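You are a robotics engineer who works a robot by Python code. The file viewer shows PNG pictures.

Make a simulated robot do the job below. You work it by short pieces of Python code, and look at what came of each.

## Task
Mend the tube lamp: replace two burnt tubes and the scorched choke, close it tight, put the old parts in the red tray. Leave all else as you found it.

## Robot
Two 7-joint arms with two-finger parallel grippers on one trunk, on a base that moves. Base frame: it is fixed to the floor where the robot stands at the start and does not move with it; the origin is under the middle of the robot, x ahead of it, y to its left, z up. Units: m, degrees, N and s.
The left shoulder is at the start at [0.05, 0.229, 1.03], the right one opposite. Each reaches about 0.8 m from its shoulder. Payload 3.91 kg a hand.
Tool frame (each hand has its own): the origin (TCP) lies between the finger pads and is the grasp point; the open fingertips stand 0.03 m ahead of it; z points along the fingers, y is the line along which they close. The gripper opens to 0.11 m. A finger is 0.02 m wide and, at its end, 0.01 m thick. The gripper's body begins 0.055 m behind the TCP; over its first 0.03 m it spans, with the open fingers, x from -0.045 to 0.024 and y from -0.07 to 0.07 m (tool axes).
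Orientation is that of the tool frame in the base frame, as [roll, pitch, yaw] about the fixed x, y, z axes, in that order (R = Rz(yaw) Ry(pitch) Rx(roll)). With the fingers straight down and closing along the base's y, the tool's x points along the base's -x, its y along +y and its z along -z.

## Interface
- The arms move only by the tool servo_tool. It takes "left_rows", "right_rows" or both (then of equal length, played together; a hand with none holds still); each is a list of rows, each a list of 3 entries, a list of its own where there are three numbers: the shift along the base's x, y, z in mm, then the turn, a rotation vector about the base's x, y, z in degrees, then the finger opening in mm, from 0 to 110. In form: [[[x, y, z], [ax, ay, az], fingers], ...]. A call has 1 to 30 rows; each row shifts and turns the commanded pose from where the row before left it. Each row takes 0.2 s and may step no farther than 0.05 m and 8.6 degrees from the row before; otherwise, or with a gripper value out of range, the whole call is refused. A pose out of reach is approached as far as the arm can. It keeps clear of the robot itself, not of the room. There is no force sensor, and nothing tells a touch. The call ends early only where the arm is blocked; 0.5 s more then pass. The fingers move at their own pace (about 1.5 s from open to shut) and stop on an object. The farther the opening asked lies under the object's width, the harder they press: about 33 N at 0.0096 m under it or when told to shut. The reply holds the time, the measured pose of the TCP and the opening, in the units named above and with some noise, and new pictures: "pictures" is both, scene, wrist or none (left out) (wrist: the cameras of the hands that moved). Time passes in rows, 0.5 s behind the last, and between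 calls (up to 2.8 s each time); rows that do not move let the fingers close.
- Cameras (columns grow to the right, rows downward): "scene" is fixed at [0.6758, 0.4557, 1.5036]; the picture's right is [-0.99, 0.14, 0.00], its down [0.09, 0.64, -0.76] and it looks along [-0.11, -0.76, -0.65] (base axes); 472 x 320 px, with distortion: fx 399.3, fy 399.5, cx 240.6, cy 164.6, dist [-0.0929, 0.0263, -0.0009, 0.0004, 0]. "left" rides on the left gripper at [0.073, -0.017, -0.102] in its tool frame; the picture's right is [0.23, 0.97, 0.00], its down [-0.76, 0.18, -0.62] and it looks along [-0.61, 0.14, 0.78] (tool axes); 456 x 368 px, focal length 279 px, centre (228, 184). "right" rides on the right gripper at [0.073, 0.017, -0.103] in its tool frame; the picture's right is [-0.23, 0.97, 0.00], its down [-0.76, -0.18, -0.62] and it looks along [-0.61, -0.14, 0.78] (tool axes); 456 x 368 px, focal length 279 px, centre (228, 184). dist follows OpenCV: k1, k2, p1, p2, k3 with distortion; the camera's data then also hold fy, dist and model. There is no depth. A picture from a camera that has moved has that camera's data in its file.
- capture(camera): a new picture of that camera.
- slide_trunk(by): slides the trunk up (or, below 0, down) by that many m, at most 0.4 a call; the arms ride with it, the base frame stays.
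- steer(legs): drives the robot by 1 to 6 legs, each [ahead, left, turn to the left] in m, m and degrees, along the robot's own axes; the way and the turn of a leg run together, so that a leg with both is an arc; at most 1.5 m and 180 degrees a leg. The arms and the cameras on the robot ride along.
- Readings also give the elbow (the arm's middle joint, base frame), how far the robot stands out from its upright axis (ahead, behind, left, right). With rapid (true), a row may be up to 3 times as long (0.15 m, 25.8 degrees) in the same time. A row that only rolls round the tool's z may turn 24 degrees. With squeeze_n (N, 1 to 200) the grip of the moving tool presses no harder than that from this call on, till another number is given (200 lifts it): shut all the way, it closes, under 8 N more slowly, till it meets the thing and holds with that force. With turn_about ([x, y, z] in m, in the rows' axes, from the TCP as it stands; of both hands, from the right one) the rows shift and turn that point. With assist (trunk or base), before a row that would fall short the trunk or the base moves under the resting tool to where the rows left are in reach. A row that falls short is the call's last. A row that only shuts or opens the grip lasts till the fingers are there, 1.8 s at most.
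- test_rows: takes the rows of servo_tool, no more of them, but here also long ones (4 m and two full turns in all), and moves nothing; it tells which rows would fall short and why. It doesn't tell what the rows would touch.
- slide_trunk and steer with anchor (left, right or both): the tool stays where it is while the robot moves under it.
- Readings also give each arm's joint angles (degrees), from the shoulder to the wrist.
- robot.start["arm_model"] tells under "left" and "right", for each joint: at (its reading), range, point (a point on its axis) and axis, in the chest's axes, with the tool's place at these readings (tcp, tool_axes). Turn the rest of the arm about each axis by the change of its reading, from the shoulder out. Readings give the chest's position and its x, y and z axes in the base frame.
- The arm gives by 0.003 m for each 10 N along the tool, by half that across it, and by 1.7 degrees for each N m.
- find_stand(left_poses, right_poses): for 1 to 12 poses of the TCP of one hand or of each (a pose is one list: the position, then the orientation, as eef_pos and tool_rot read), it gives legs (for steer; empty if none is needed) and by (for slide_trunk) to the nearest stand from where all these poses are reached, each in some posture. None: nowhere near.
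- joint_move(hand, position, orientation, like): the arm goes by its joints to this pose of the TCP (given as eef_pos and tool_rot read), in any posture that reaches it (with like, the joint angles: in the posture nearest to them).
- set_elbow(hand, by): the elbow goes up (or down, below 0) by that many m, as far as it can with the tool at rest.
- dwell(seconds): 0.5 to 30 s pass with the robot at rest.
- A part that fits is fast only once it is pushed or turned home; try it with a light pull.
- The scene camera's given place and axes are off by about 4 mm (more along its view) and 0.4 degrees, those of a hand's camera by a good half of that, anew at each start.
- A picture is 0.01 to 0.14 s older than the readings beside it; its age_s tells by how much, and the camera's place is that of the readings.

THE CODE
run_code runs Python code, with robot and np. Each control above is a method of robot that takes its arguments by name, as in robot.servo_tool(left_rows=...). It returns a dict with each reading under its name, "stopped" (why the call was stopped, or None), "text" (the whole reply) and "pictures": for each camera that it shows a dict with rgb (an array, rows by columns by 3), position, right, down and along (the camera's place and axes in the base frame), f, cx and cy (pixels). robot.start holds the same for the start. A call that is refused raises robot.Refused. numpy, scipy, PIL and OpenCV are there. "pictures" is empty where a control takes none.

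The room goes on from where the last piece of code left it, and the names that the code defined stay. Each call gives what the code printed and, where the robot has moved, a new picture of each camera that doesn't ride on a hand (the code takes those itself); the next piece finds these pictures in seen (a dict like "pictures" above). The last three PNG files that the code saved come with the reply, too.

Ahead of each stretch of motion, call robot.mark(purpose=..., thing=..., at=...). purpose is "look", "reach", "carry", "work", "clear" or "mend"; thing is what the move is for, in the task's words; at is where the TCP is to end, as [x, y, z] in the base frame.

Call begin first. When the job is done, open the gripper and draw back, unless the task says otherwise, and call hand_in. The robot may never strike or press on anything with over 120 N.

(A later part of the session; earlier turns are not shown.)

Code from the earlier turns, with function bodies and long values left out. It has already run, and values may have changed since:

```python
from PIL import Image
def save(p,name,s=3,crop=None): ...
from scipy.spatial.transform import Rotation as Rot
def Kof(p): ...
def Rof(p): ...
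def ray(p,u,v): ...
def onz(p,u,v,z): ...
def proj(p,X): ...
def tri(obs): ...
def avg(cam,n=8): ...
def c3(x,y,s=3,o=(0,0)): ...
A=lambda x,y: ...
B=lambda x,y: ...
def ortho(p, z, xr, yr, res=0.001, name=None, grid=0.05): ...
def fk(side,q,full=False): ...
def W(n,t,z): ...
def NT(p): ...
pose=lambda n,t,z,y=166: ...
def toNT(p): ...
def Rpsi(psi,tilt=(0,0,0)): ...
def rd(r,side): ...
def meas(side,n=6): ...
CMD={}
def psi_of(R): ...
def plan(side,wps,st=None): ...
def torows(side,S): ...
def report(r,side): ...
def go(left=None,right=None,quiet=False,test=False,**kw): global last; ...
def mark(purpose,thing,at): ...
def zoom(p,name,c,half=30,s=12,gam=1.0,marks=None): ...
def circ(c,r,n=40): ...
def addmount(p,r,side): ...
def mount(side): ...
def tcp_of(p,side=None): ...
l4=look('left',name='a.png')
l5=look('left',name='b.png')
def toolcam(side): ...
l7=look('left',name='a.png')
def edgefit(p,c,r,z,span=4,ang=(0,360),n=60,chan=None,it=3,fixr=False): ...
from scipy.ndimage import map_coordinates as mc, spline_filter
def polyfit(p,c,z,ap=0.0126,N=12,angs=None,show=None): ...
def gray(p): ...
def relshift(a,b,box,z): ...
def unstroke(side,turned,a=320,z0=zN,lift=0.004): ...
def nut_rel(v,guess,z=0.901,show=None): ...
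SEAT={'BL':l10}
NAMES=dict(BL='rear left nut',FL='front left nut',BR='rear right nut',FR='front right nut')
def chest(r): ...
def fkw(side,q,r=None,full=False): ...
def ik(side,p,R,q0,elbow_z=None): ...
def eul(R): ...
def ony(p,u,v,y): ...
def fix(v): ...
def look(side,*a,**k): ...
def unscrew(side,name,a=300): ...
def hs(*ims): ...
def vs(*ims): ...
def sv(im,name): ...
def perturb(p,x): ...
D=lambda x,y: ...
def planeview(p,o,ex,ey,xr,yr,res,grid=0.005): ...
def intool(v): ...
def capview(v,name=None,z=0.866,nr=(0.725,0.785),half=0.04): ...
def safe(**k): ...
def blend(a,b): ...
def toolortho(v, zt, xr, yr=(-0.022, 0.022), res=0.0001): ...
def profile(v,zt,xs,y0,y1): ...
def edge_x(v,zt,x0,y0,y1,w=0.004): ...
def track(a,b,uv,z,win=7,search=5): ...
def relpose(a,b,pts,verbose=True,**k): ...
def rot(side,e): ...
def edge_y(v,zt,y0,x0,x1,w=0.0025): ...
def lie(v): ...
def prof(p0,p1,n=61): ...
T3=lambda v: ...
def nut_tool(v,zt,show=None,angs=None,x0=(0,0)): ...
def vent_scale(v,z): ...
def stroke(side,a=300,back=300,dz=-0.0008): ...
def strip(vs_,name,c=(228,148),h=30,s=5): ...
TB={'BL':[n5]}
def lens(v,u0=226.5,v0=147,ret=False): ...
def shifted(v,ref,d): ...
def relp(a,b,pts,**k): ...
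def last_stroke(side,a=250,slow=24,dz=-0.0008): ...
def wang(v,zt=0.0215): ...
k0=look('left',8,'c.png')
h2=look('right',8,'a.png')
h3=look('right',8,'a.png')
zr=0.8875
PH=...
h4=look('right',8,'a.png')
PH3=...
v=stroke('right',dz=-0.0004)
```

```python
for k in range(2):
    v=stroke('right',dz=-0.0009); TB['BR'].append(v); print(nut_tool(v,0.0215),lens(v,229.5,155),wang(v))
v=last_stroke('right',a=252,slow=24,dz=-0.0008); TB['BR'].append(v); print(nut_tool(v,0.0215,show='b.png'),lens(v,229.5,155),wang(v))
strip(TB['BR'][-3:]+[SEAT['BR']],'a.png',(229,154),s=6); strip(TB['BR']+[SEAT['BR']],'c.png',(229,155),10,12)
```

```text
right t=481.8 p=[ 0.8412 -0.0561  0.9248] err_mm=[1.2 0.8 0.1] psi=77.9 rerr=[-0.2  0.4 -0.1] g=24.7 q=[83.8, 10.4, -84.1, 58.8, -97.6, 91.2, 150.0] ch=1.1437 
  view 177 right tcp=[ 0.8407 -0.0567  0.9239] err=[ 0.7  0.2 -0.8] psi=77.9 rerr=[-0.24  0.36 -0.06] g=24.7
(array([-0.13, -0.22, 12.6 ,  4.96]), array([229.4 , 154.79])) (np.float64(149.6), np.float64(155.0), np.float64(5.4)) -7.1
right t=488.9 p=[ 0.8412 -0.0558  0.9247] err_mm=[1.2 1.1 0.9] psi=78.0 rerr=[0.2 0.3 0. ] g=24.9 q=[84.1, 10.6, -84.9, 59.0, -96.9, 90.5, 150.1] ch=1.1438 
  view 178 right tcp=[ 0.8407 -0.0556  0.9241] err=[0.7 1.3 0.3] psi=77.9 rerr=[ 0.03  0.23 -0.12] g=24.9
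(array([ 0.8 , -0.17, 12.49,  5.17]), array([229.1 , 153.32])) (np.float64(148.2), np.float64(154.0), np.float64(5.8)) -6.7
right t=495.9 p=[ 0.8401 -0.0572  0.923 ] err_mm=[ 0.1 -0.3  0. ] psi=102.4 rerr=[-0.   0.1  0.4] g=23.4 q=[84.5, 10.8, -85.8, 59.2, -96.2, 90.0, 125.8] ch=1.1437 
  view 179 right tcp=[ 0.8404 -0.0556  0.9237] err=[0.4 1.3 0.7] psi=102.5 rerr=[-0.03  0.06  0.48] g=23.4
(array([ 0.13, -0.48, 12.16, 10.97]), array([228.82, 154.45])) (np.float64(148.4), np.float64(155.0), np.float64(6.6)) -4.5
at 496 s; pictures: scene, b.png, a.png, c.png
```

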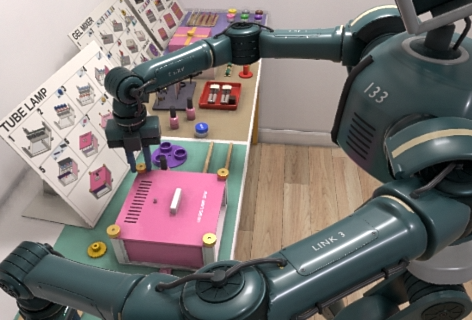

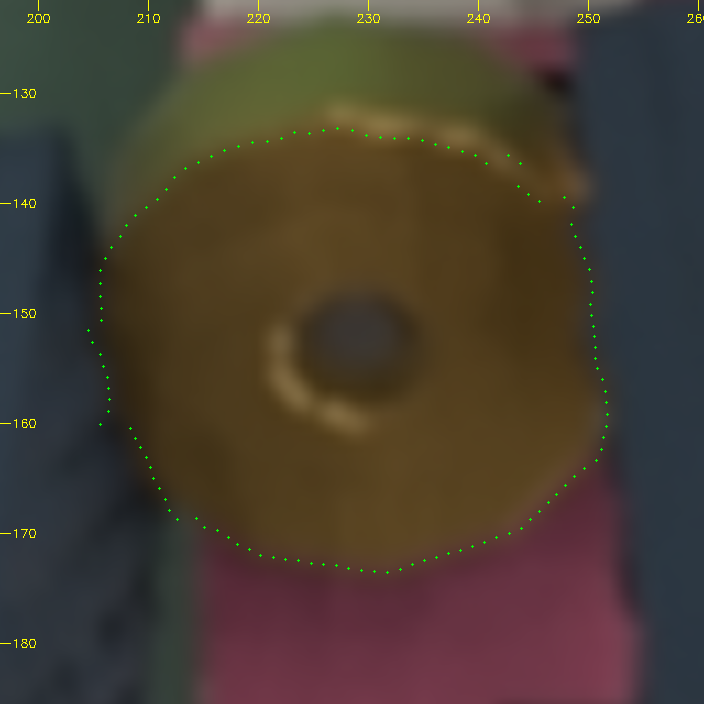

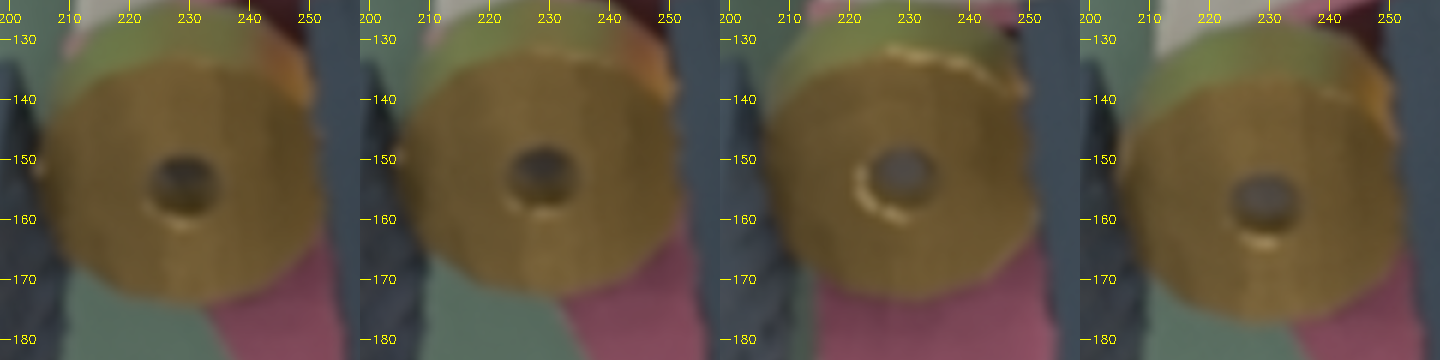

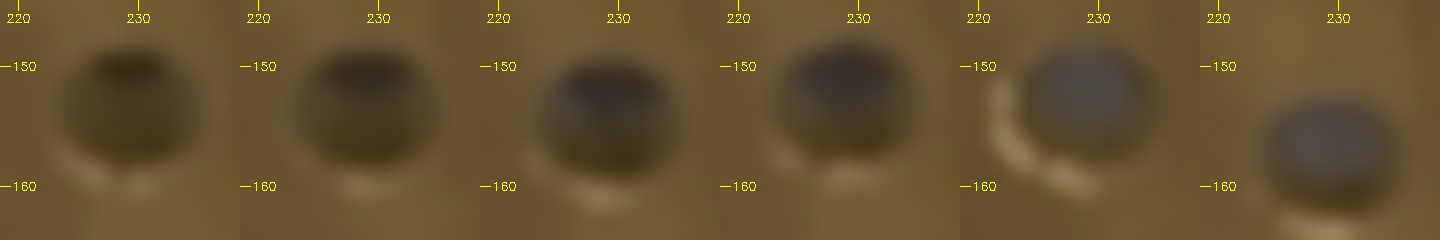

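```python
go(right=[dict(turn=-16,av=8)])
v=look('right',8,'x.png'); TB['BR'].append(v); print(nut_tool(v,0.0215,show='b.png'),lens(v,229.5,155),wang(v))
strip(TB['BR'][-2:]+[SEAT['BR']],'a.png',(229,154),s=7); print(CMD['right'])
```

```text
right t=496.6 p=[ 0.84   -0.0573  0.9231] err_mm=[ 0.  -0.4  0.1] psi=87.0 rerr=[0.  0.2 1. ] g=23.3 q=[83.3, 10.6, -83.6, 59.1, -98.2, 91.1, 141.0] ch=1.1434 
  view 180 right tcp=[ 0.8405 -0.0565  0.9226] err=[ 0.5  0.4 -0.4] psi=87.0 rerr=[0.08 0.15 0.96] g=23.3
(array([ 0.28, -0.53, 12.25, 13.27]), array([228.65, 154.23])) (np.float64(148.4), np.float64(155.0), np.float64(6.6)) 10.4
{'p': array([ 0.84  , -0.0569,  0.923 ]), 'R': array([[-0.0698, -0.9976, -0.    ],
       [-0.9976,  0.0698,  0.    ],
       [ 0.    ,  0.    , -1.    ]]), 'g': 0.0}
at 497 s; pictures: scene, x.png, b.png, a.png
```

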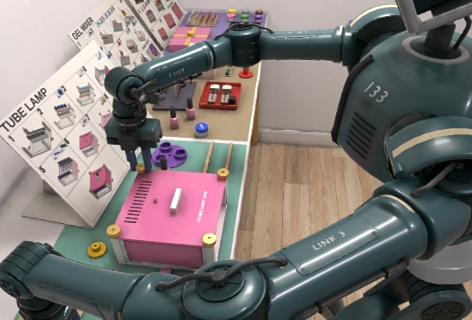

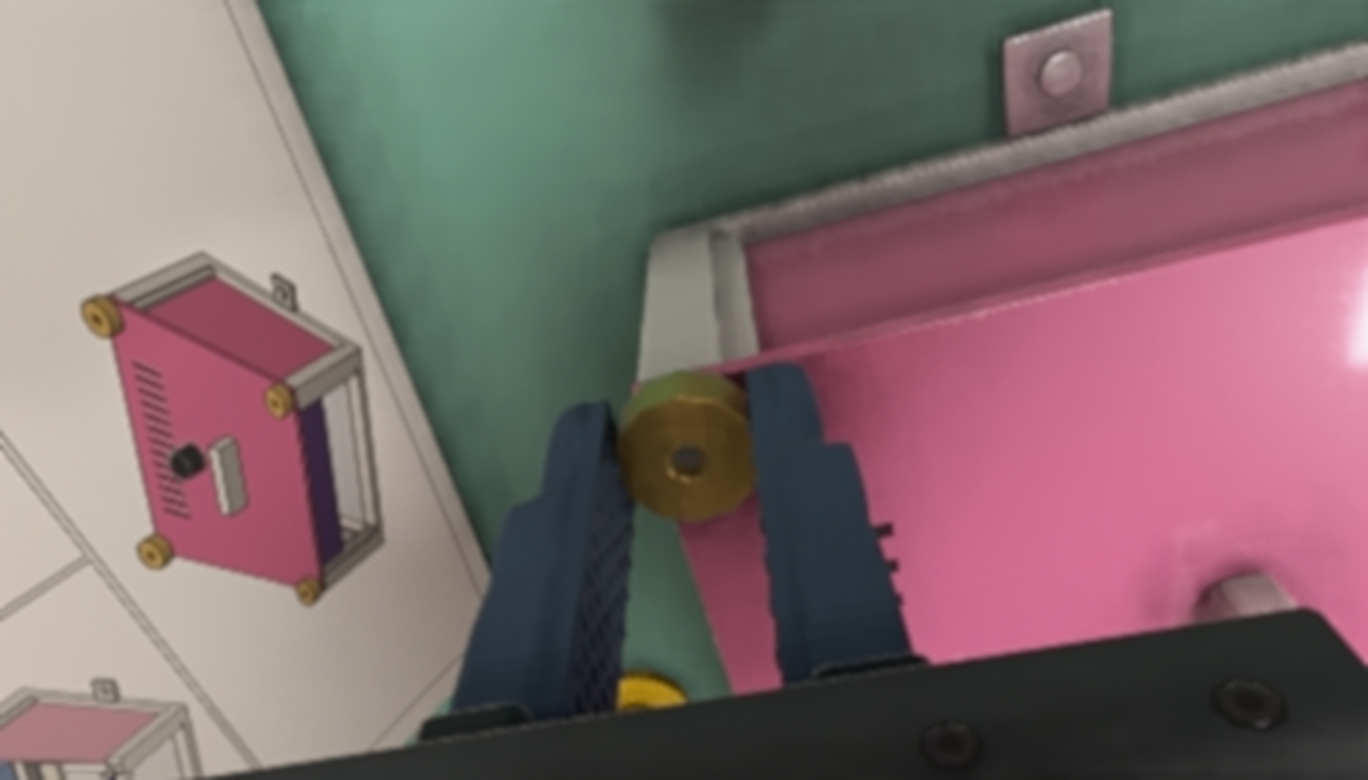

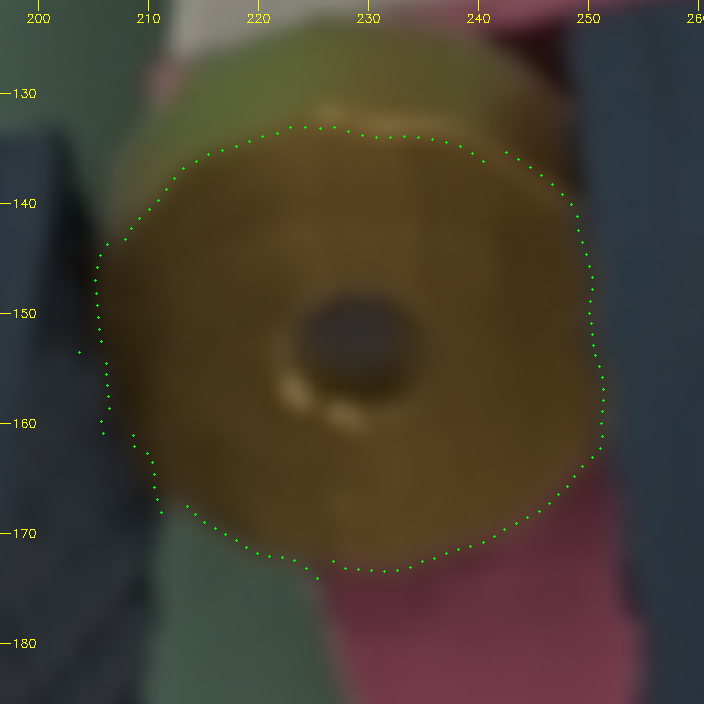

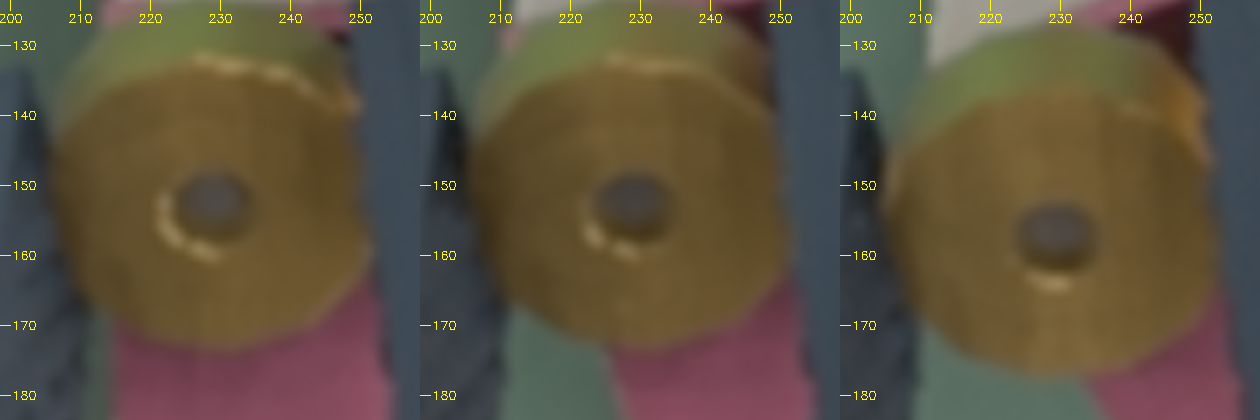

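```python
VL=[k for k,v in globals().items() if isinstance(v,list) and len(v)>150 and isinstance(v[0],dict) and 'tcp' in v[0]]
print(VL)
for i,u in enumerate(globals()[VL[0]][:45]):
    if 'Rt' in u and u.get('side') in('left','right'):
        e=np.degrees(Rot.from_matrix(u['Rt']@u['cmd']['R'].T).as_rotvec())
        print(i,u['side'],u['tcp'].round(4),u['cmd']['p'].round(4),round(psi_of(u['Rt']),1),e.round(2),u['g'])
Image.fromarray(np.vstack([hs(T3(l4),T3(l5)),hs(T3(l7),T3(k0))])).save('a.png')
```

```text
['VIEWS']
0 left [0.7761 0.0407 0.9851] [0.7765 0.0405 0.985 ] 0.1 [-0.1   0.2   0.15] 0.0461
1 left [0.7818 0.0395 0.9211] [0.7805 0.039  0.919 ] 0.1 [0.1  0.   0.15] 0.0355
2 left [0.7821 0.0392 0.9204] [0.7805 0.039  0.919 ] -0.0 [-0.03 -0.19  0.03] 0.023
3 left [0.7815 0.0379 0.9478] [0.7805 0.039  0.947 ] 0.0 [ 0.02 -0.03  0.08] 0.023
4 left [0.8625 0.3345 0.8601] [0.861 0.335 0.86 ] 0.0 [ 0.08 -0.07  0.09] 0.023
5 left [0.8625 0.3351 0.8305] [0.86   0.335  0.8265] 0.1 [-0.    0.    0.16] 0.023
6 left [0.8411 0.1322 0.9544] [0.8408 0.132  0.955 ] 0.2 [ 0.1  -0.11  0.21] 0.0419
7 left [0.8398 0.133  0.9199] [0.8399 0.1332 0.9205] -15.7 [ 0.05 -0.05 -0.05] 0.0381
8 left [0.8402 0.1337 0.9199] [0.8399 0.1332 0.9205] -15.7 [ 0.11 -0.11 -0.06] 0.0236
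9 left [0.8409 0.1339 0.9211] [0.8399 0.1332 0.9205] 134.5 [-0.14 -0.16  0.2 ] 0.0235
10 left [0.84   0.1335 0.921 ] [0.8399 0.1332 0.9205] -75.2 [0.1  0.08 0.47] 0.0234
11 left [0.8401 0.1334 0.9209] [0.8399 0.1332 0.9245] -75.2 [0.09 0.07 0.48] 0.0234
12 left [0.8402 0.1329 0.9209] [0.8399 0.1332 0.9225] -60.3 [0.   0.03 0.36] 0.0234
13 left [0.8387 0.1344 0.9194] [0.8399 0.1332 0.921 ] -15.5 [ 0.14 -0.11  0.1 ] 0.0231
14 left [0.8429 0.1352 0.9196] [0.8399 0.1332 0.924 ] 139.6 [-0.12 -0.06  0.21] 0.0231
15 left [0.8396 0.1333 0.9217] [0.8399 0.1332 0.924 ] -60.3 [0.21 0.14 0.37] 0.0231
16 left [0.8398 0.134  0.9192] [0.8399 0.1332 0.9218] -15.8 [ 0.29 -0.11 -0.13] 0.0231
17 left [0.8421 0.1338 0.9214] [0.8399 0.1332 0.9258] 139.5 [-0.14 -0.06  0.15] 0.0231
18 left [0.8401 0.1346 0.9222] [0.8399 0.1332 0.9258] -60.3 [ 0.2  -0.03  0.33] 0.0231
19 left [0.8399 0.1345 0.922 ] [0.8399 0.1332 0.9236] -20.5 [-0.24  0.04  0.14] 0.0231
20 left [0.8395 0.1341 0.9246] [0.8399 0.1332 0.9276] -60.7 [ 0.08 -0.05 -0.01] 0.0231
21 left [0.8391 0.1347 0.9243] [0.8399 0.1332 0.9245] -20.4 [-0.17 -0.15  0.2 ] 0.0231
22 left [0.8391 0.1346 0.9291] [0.8399 0.1332 0.9285] -60.4 [ 0.21 -0.09  0.3 ] 0.0231
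23 left [0.8591 0.2358 0.8351] [0.86  0.235 0.836] -179.6 [-0.02  0.16  0.44] 0.0231
24 left [0.8588 0.2362 0.831 ] [0.86  0.235 0.829] 180.0 [0.01 0.14 0.  ] 0.0231
25 left [0.8591 0.2362 0.8306] [0.86   0.235  0.8305] 180.0 [0.01 0.07 0.  ] 0.038
26 left [0.6482 0.1342 0.9518] [0.65  0.134 0.952] -45.2 [-0.06 -0.02 -0.13] 0.0426
27 left [0.6503 0.1346 0.9208] [0.651  0.1347 0.9205] -45.1 [-0.07 -0.15 -0.09] 0.0249
28 left [0.6502 0.1355 0.9217] [0.651  0.1347 0.9218] -104.7 [ 0.22 -0.02  0.37] 0.0232
29 left [0.6504 0.1349 0.9229] [0.651  0.1347 0.9227] -104.5 [ 0.28 -0.04  0.57] 0.0244
30 left [0.6503 0.1345 0.9234] [0.651  0.1347 0.9275] -104.9 [ 0.18 -0.06  0.14] 0.0244
31 left [0.6501 0.1344 0.9271] [0.651  0.1347 0.9283] -104.8 [-0.05 -0.07  0.27] 0.0232
32 left [0.6507 0.1347 0.9281] [0.651  0.1347 0.9292] -105.0 [ 0.11 -0.07  0.09] 0.0246
33 left [0.8594 0.2846 0.8307] [0.86   0.285  0.8295] -180.0 [ 0.03 -0.22  0.08] 0.0246
34 left [0.8595 0.2842 0.8298] [0.86   0.285  0.8305] -179.9 [-0.03  0.11  0.2 ] 0.0385
35 right [ 0.6463 -0.1193  1.0598] [ 0.645 -0.12   1.06 ] 110.0 [ 0.05 -0.06  0.02] 0.1098
36 right [ 0.6499 -0.0543  0.9528] [ 0.6495 -0.0553  0.952 ] 114.9 [ 0.09  0.27 -0.14] 0.0425
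37 right [ 0.6514 -0.0558  0.9199] [ 0.6516 -0.0564  0.9205] 114.7 [ 0.12  0.27 -0.29] 0.0365
38 right [ 0.6504 -0.0557  0.9204] [ 0.6516 -0.0564  0.9205] 114.8 [ 0.01  0.26 -0.17] 0.0234
39 right [ 0.6484 -0.0567  0.922 ] [ 0.6516 -0.0564  0.9218] 55.0 [-0.17  0.16  0.04] 0.0249
40 right [ 0.6497 -0.0575  0.9239] [ 0.6516 -0.0564  0.9227] 55.1 [-0.09  0.17  0.08] 0.0244
41 right [ 0.6502 -0.057   0.9248] [ 0.6516 -0.0564  0.9235] 54.9 [-0.17  0.18 -0.08] 0.0229
42 right [ 0.6506 -0.0559  0.9304] [ 0.6516 -0.0564  0.9293] 55.2 [-0.14  0.05  0.17] 0.0245
43 right [ 0.6505 -0.3337  0.8318] [ 0.65   -0.335   0.8285] 0.2 [0.07 0.18 0.19] 0.0245
44 right [ 0.6495 -0.3354  0.8321] [ 0.65   -0.335   0.8317] -0.3 [-0.05  0.18 -0.27] 0.0386
at 497 s; pictures: a.png
```

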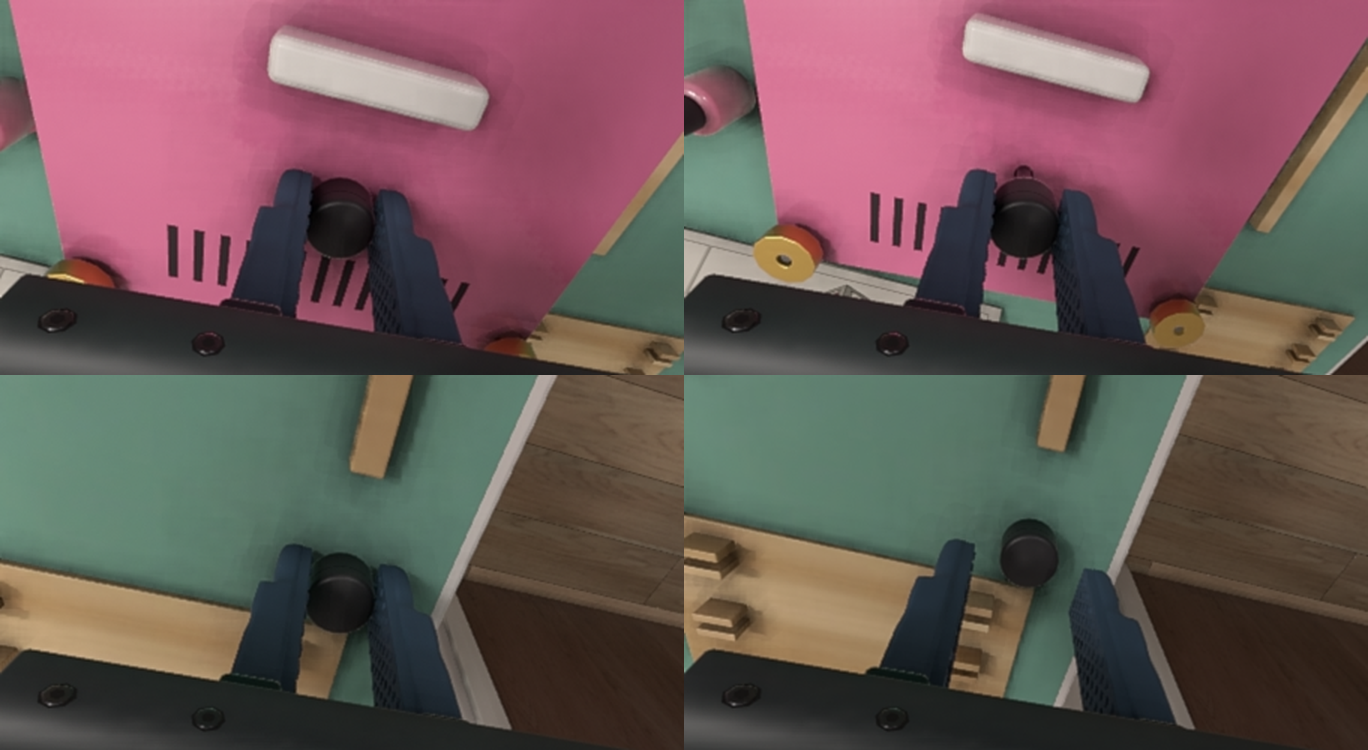

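```python
w=[dict(g=40,gnow=1),dict(d=(0,0,0.035),v=0.018,soft=1),dict(p=(0.62,-0.27,1.03),turn=64,g=60,v=0.034)]
safe(right=w)
mark('clear',NAMES['BR'],(0.62,-0.27,1.03)); go(right=w)
k1=look('left',10,'x.png')
def knob_tool(v,zt,show=None,angs=None,x0=(0,0),ap=0.0115):
    q=dict(intool(v)); F=np.diag([1,-1,-1.])
    for k in ('position','right','down','along'): q[k]=F@q[k]
    q['rgb']=255*(np.clip(q['rgb'],0,255)/255)**0.6
    c,a,ph=polyfit(q,(x0[0],-x0[1]),-zt,ap=ap,N=360,show=show,angs=angs)
    return np.array([c[0]*1e3,-c[1]*1e3,a*1e3]).round(2),proj(q,c)[0].round(2)
Image.fromarray(np.hstack([zoom(u,None,c,32,7,gam=0.55) for u,c in ((l4,(227,144)),(l7,(227,144)),(k1,(229,120)))])).save('a.png')
for zt in (0.047,0.049,0.051): print(zt,knob_tool(k1,zt,'b.png',angs=np.arange(70,290,3.)))
d=relp(l7,k1,[(705,195,0.809),(765,203,0.809),(690,430,0.803),(120,420,0.803)],search=6)
print(l7['tcp'],k1['tcp'])
```

```text
13 rows; every row is in reach
right t=500.6 p=[ 0.621  -0.27    1.0302] err_mm=[1.  0.  0.2] psi=150.1 rerr=[-0.2  0.2  0.1] g=59.9 q=[87.4, 67.6, -71.1, 125.6, -81.0, 104.2, 88.9] ch=1.1433 
  view 181 left tcp=[0.862  0.3351 0.8628] err=[-0.5  0.1 -2.2] psi=0.2 rerr=[ 0.04 -0.23  0.21] g=37.4
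0.047 (array([ 1.3 ,  0.92, 11.33]), array([229.7, 123.7]))
0.049 (array([ 0.35,  1.15, 11.49]), array([229.7 , 123.67]))
0.051 (array([-0.6 ,  1.39, 11.65]), array([229.7 , 123.65]))
  rel n 3 / 4 rms 0.31 d mm [-0.69 -0.96 32.  ]
[0.8625 0.3351 0.8305] [0.862  0.3351 0.8628]
at 501 s; pictures: scene, x.png, a.png, b.png
```

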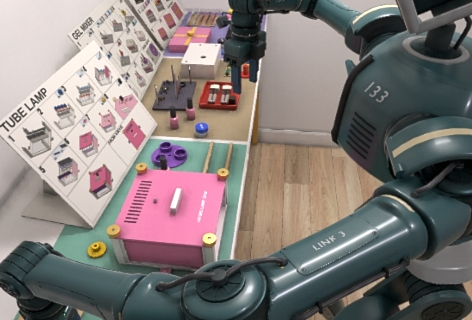

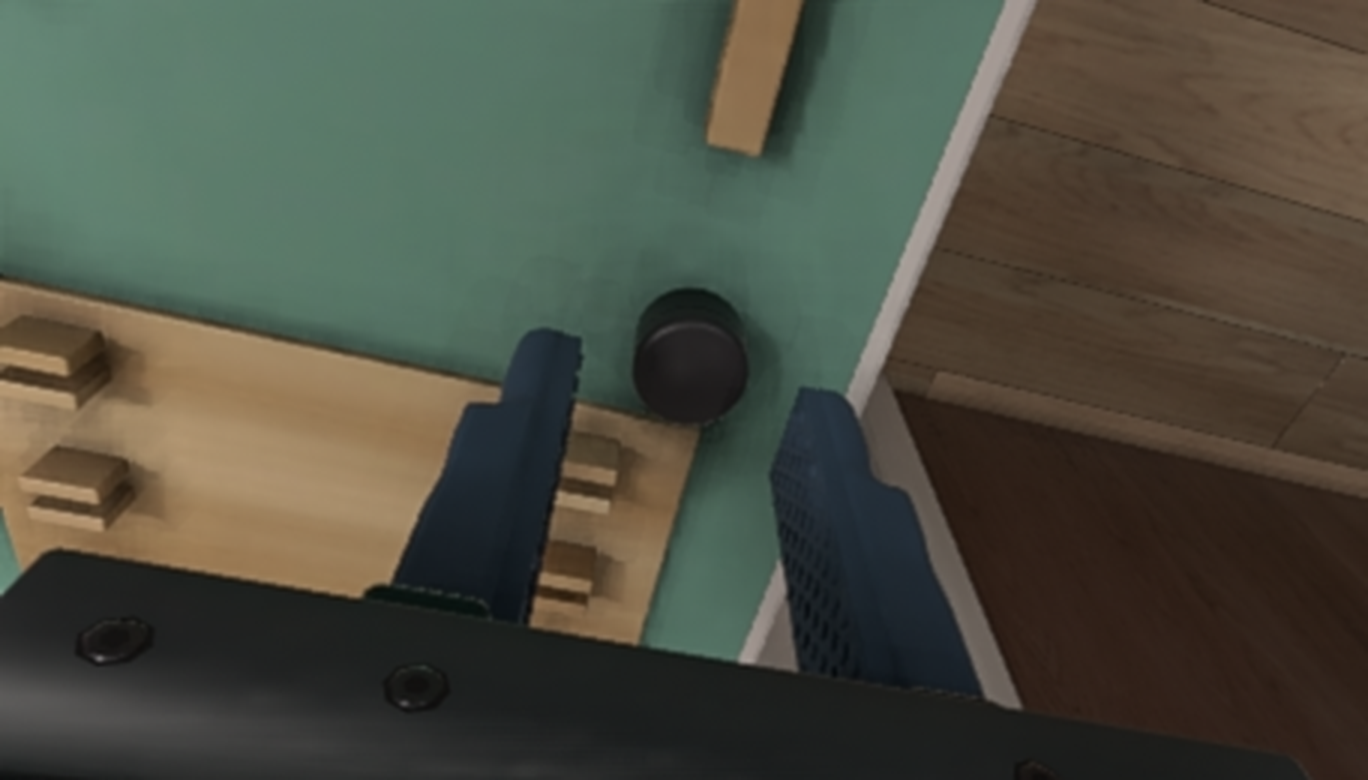

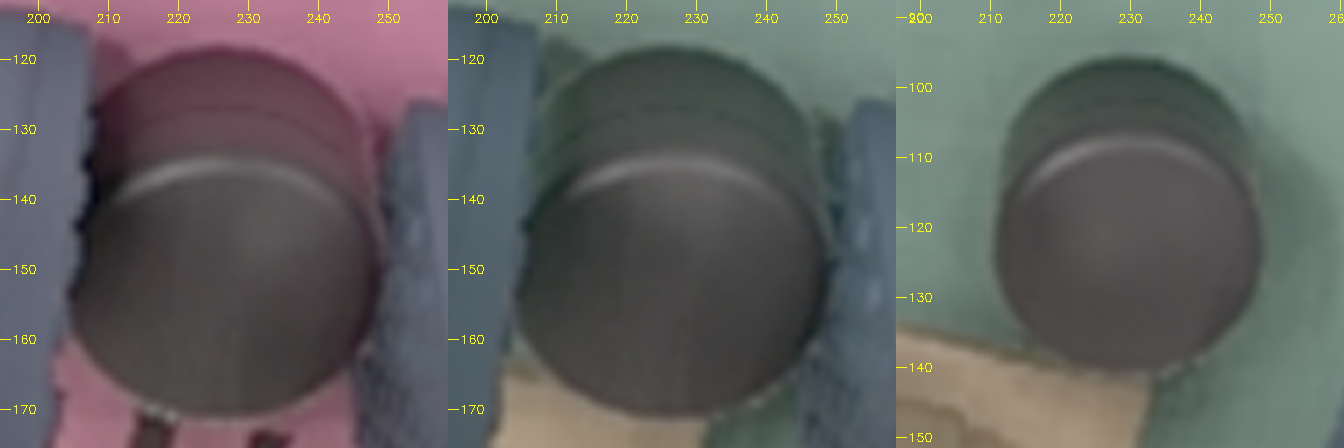

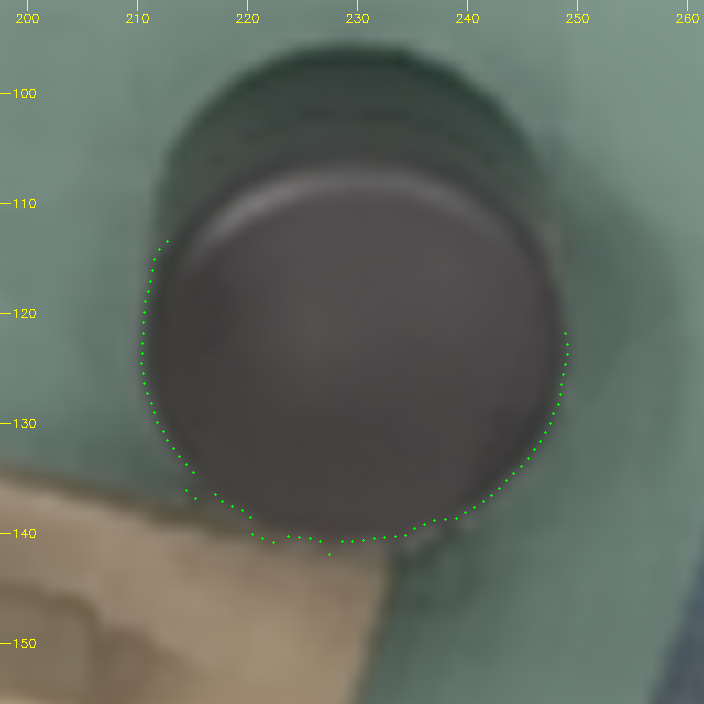

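```python
mark('reach','knob of the lamp',(0.862,0.337,0.8335))
go(left=[dict(p=(0.8623,0.3368,0.8360),g=32,v=0.012),dict(n=1),dict(g=0,gnow=1),dict(n=1)])
k2=look('left',8,'x.png'); AK=np.arange(110,250,3.)
print(knob_tool(k2,0.020,angs=np.r_[AK]),knob_tool(l4,0.017,angs=AK),knob_tool(l5,0.017,angs=AK))
assert 0.021<k2['g']<0.0245
mark('carry','knob of the lamp',(0.7815,0.0388,0.9235))
w=[dict(d=(0,0,0.015),n=1),dict(p=(0.855,0.30,0.955),v=0.037,soft=1),dict(p=(0.7815,0.0388,0.970),v=0.034)]
safe(left=w); go(left=w)
k3=look('left',10,'a.png'); print(knob_tool(k3,0.020,angs=AK))
o1=ortho(k3,0.886,(0.767,0.797),(0.024,0.054),0.00005,None,0.005); o2=ortho(k3,0.899,(0.767,0.797),(0.024,0.054),0.00005,None,0.005)
Image.fromarray(hs(o1,o2)).save('b.png')
Image.fromarray(np.hstack([zoom(u,None,c,36,6,gam=0.55) for u,c in ((l5,(227,138)),(k2,(227,138)),(k3,(227,138)))])).save('c.png')
```

```text
left t=502.5 p=[0.8612 0.3363 0.8339] err_mm=[-1.1 -0.5 -2.1] psi=0.2 rerr=[ 0.  -0.1  0.2] g=22.9 q=[83.1, 35.9, -102.7, 51.8, -84.0, 73.2, -164.1] ch=1.1433 
  view 182 left tcp=[0.8619 0.3366 0.8347] err=[-0.4 -0.2 -1.3] psi=0.2 rerr=[ 0.   -0.04  0.22] g=22.9
(array([ 0.68, -1.12, 10.87]), array([225.78, 147.96])) (array([-0.57, -0.69, 11.22]), array([226.01, 153.32])) (array([-0.72, -0.73, 11.11]), array([225.87, 153.55]))
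12 rows; every row is in reach
left t=505.4 p=[0.7804 0.0383 0.9683] err_mm=[-1.1 -0.5 -1.7] psi=0.3 rerr=[ 0.  -0.2  0.3] g=22.9 q=[96.9, 15.5, -98.6, 78.2, -82.1, 84.9, -117.9] ch=1.1486 
  view 183 left tcp=[0.779  0.0394 0.9679] err=[-2.5  0.6 -2.1] psi=0.3 rerr=[ 0.   -0.13  0.25] g=22.9
(array([ 0.86, -1.  , 11.04]), array([226.05, 147.75]))
at 505 s; pictures: scene, a.png, b.png, c.png
```

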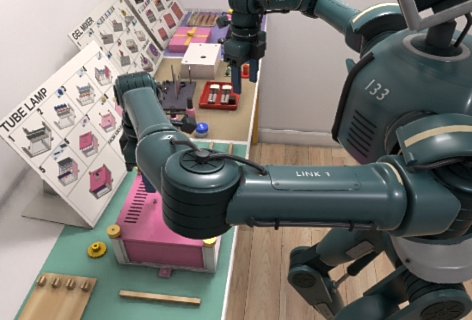

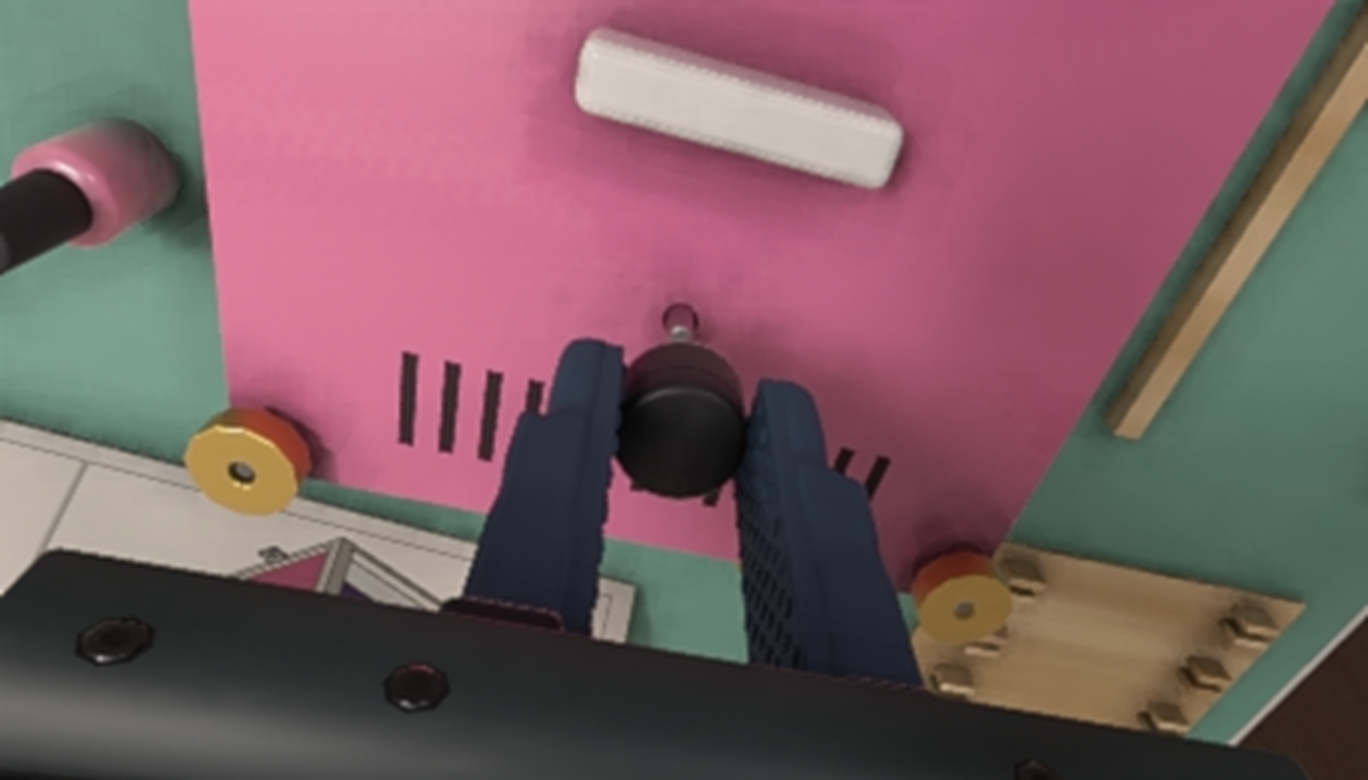

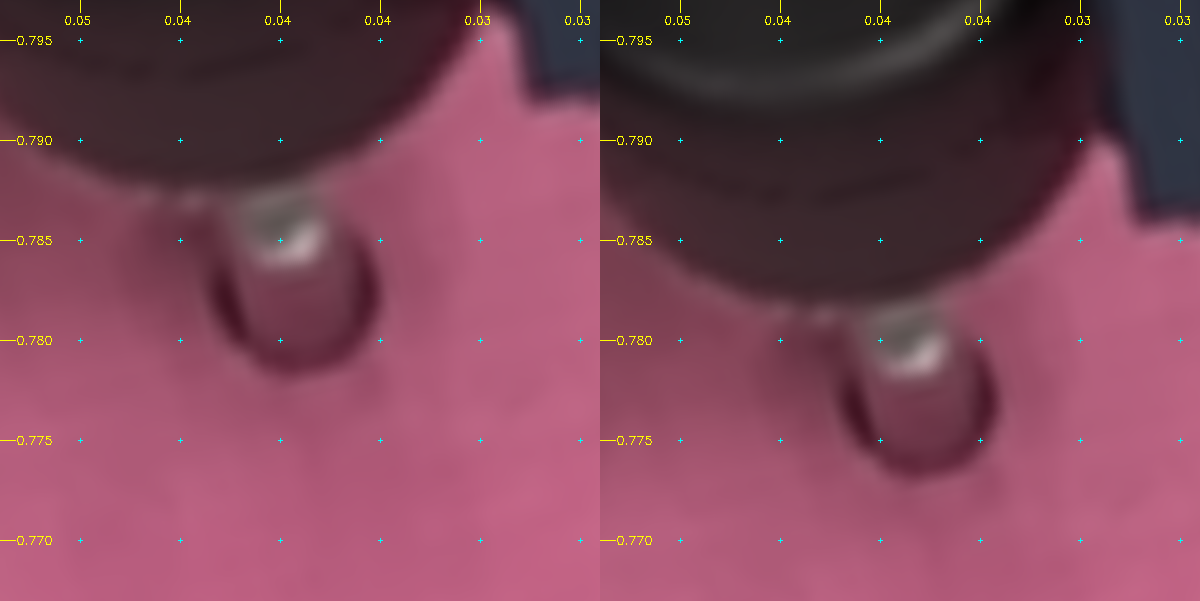

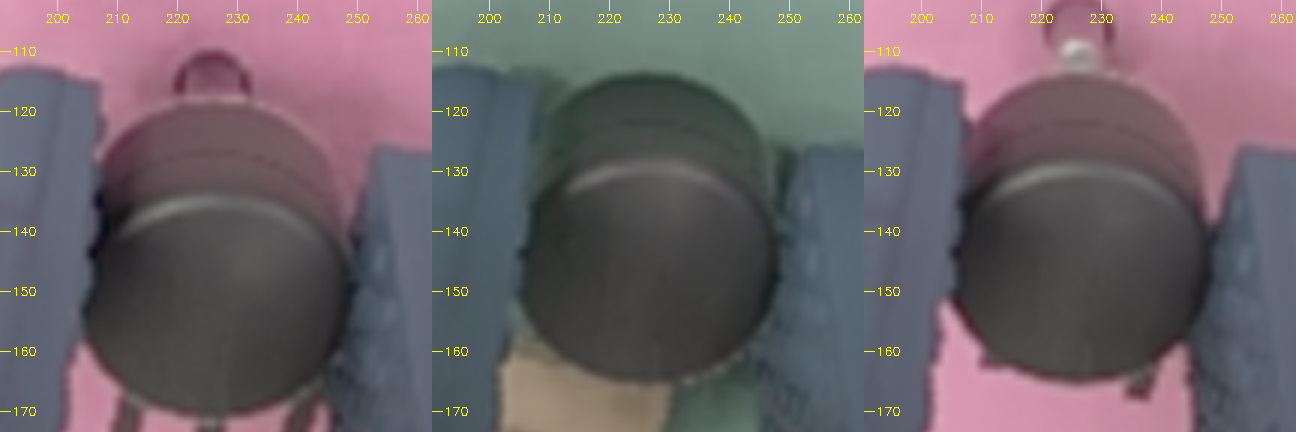

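```python
d72=relp(l7,k2,[(705,195,0.809),(765,203,0.809),(730,100,0.809),(120,420,0.803),(30,385,0.803),(960,270,0.797),(1040,100,0.797)],search=6)
save(l4,'a.png',3,(0,0,456,260))
LP=[(560,110,0.909),(585,70,0.909),(955,235,0.909),(972,195,0.909),(346,455,0.887),(398,465,0.887),(450,475,0.887),(348,548,0.887),(398,558,0.887),(448,567,0.887),(922,570,0.887)]
d43=relp(l4,k3,LP,search=6); d45=relp(l4,l5,LP,search=6)
print(l4['tcp']+d43)
# silhouette edges of the knob in the hand
def sil(v,u=226.5):
    img=np.asarray(v['rgb'],float); ys=np.arange(105,180,0.1); p=np.sqrt(np.maximum(mc(img.sum(2),[ys,np.full_like(ys,u)],order=3),1)); g=np.gradient(p)
    m=ys>158; return ys[m][np.argmax(g[m])].round(1)
print([sil(v) for v in (l4,l5,l7,k2,k3)])
q=intool(k3)
for x,zt in ((0,0.017),(0,0.0205),(0.001,0.0205)): print(x,zt,proj(q,[[x-0.0115,-0.0007,zt+0.001],[x+0.0115,-0.0007,zt+0.016]]).round(1).tolist())
```

```text
rel n 4 / 7 rms 0.31 d mm [0.12 1.04 4.41]
  rel n 9 / 11 rms 0.11 d mm [-3.23  0.62 47.27]
  rel n 11 / 11 rms 0.31 d mm [-0.25  0.49 25.71]
[0.7789 0.0398 0.9677]
[np.float64(171.3), np.float64(171.2), np.float64(171.3), np.float64(165.5), np.float64(165.5)]
0 0.017 [[221.4, 169.4], [231.3, 117.8]]
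0 0.0205 [[221.5, 165.6], [231.2, 114.9]]
0.001 0.0205 [[221.9, 164.1], [231.7, 113.2]]
at 505 s; pictures: a.png
```

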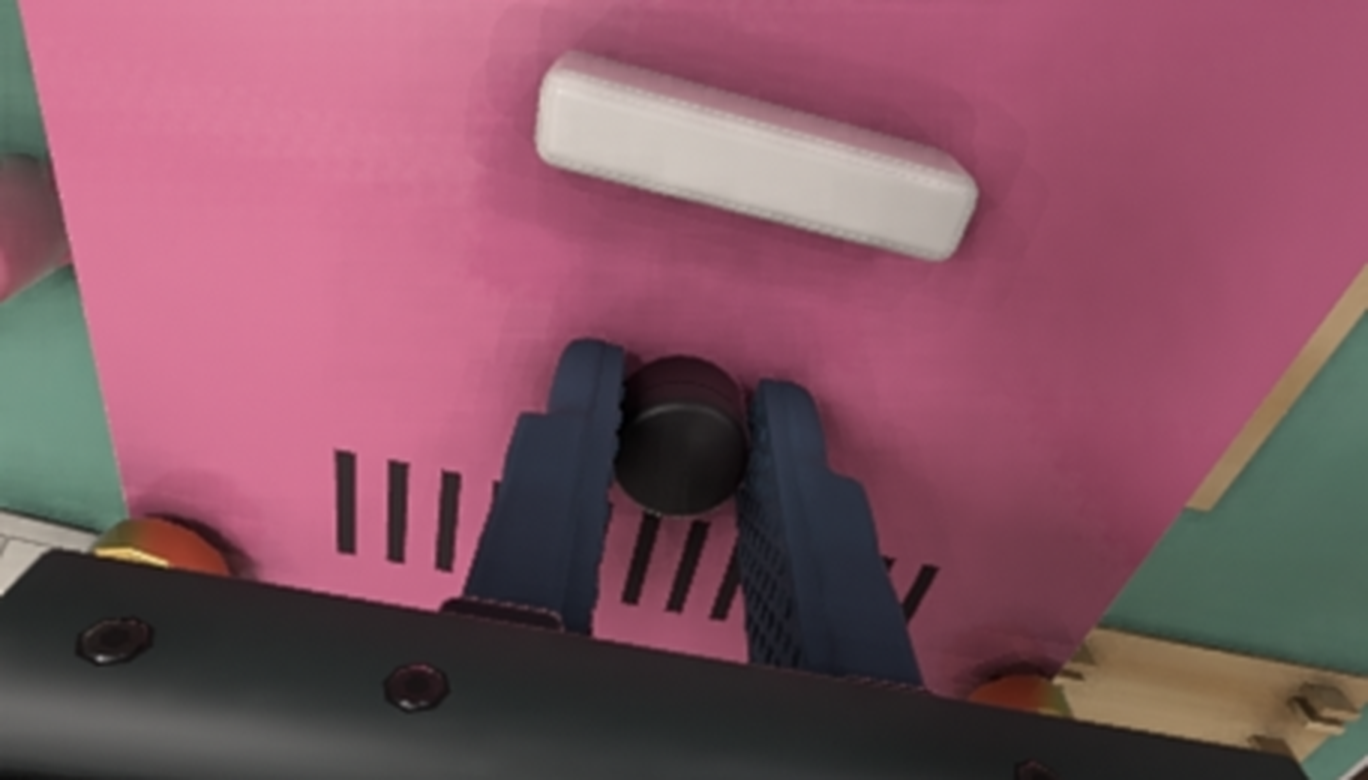

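```python
go(left=[dict(p=(0.7844,0.0386,0.939),v=0.012)])
k4=look('left',10,'a.png')
LP3=[(582,95,0.909),(600,40,0.909),(882,175,0.909),(897,130,0.909),(409,357,0.886),(452,367,0.886),(494,376,0.886),(406,439,0.886),(446,448,0.886),(486,456,0.886),(882,461,0.886),(241,470,0.90),(963,610,0.90),(1125,432,0.807)]
d34=relp(k3,k4,LP3); d44=relp(l4,k4,LP,search=6)
```

```text
left t=506.3 p=[0.7841 0.0384 0.9373] err_mm=[-0.3 -0.2 -1.7] psi=0.3 rerr=[ 0.  -0.2  0.3] g=22.9 q=[94.0, 14.7, -100.0, 76.8, -84.3, 82.2, -118.4] ch=1.1486 
  view 184 left tcp=[0.7834 0.0384 0.9381] err=[-1.  -0.2 -0.9] psi=0.2 rerr=[ 0.   -0.11  0.2 ] g=22.9
  rel n 12 / 14 rms 0.27 d mm [  3.74  -0.8  -30.01]
  rel n 11 / 11 rms 0.24 d mm [ 0.44 -0.35 16.62]
at 506 s; pictures: scene, a.png
```

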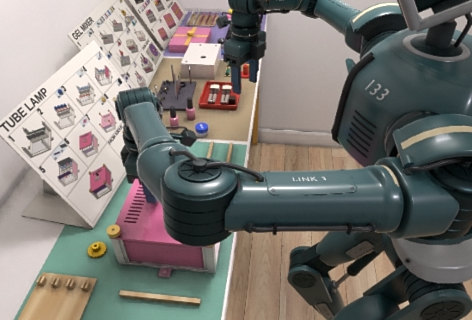

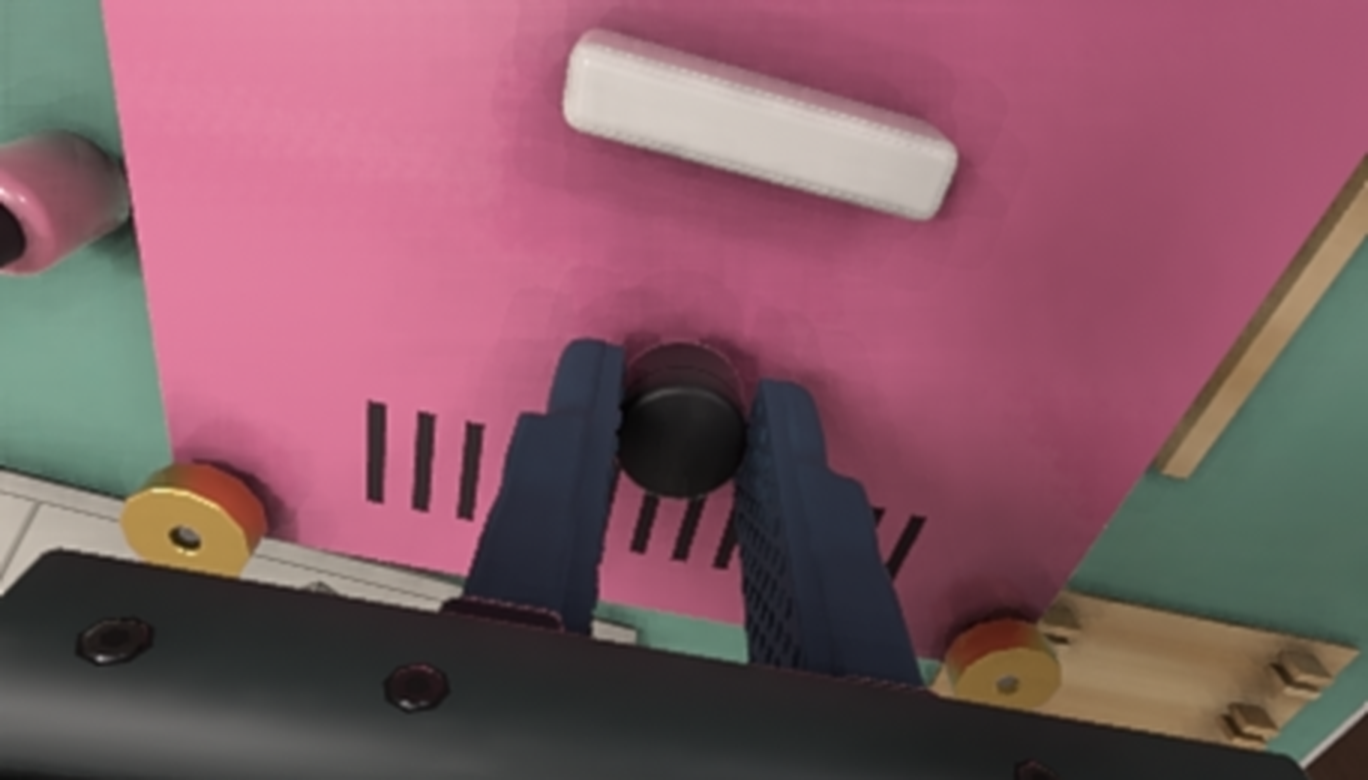

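```python
mark('work','knob of the lamp',(0.7825,0.0388,0.9245))
go(left=[dict(p=(0.7840,0.0388,0.9365),n=1),dict(p=(0.7840,0.0388,0.9295),n=3)])
k5=look('left',10,'a.png'); d=relp(l4,k5,LP,search=6); print(sil(k5))
```

```text
left t=507.4 p=[0.7828 0.0389 0.9283] err_mm=[-1.2  0.1 -1.2] psi=0.3 rerr=[0.1 0.1 0.3] g=22.9 q=[93.1, 14.7, -100.4, 76.7, -84.7, 81.5, -118.4] ch=1.1486 
  view 185 left tcp=[0.7831 0.0386 0.9294] err=[-0.9 -0.2 -0.1] psi=0.3 rerr=[0.04 0.18 0.25] g=22.9
  rel n 11 / 11 rms 0.15 d mm [-0.58  0.35  7.92]
165.5
at 507 s; pictures: scene, a.png
```

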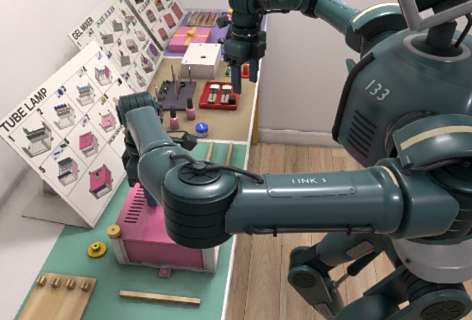

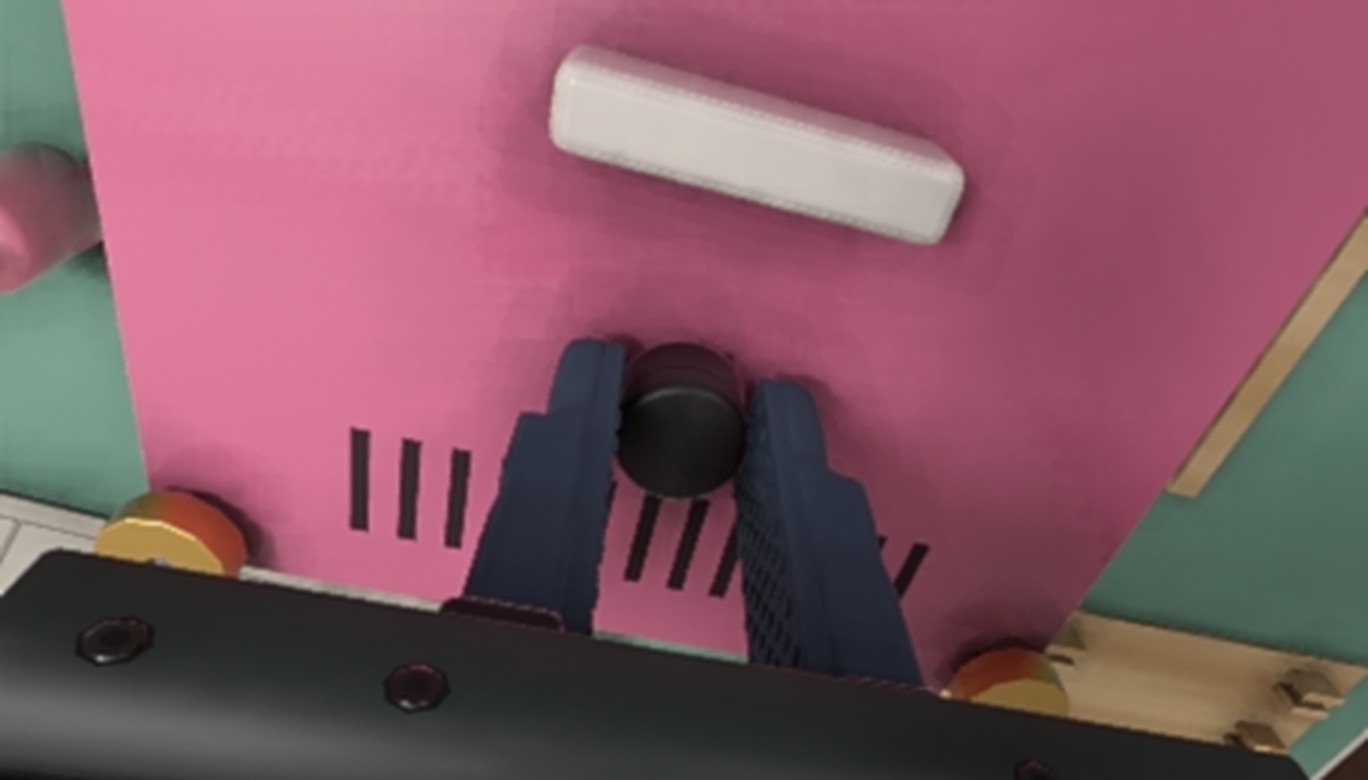

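```python
go(left=[dict(p=(0.7836,0.0389,0.9203),n=4)])
k6=look('left',10,'a.png'); d=relp(l4,k6,LP,search=6); print(sil(k6))
Image.fromarray(np.hstack([zoom(u,None,c,36,6,gam=0.55) for u,c in ((l4,(227,140)),(k5,(227,140)),(k6,(227,140)))])).save('b.png')
```

```text
left t=508.4 p=[0.7828 0.0387 0.9251] err_mm=[-0.8 -0.2  4.8] psi=0.2 rerr=[ 0.1 -0.1  0.2] g=22.9 q=[92.7, 14.7, -100.5, 76.7, -85.1, 81.1, -118.4] ch=1.1478 
  view 186 left tcp=[0.7816 0.0378 0.9253] err=[-2.  -1.1  5. ] psi=0.3 rerr=[ 0.06 -0.03  0.28] g=22.9
  rel n 10 / 11 rms 0.19 d mm [-1.04  0.62  4.62]
165.5
at 508 s; pictures: scene, a.png, b.png
```

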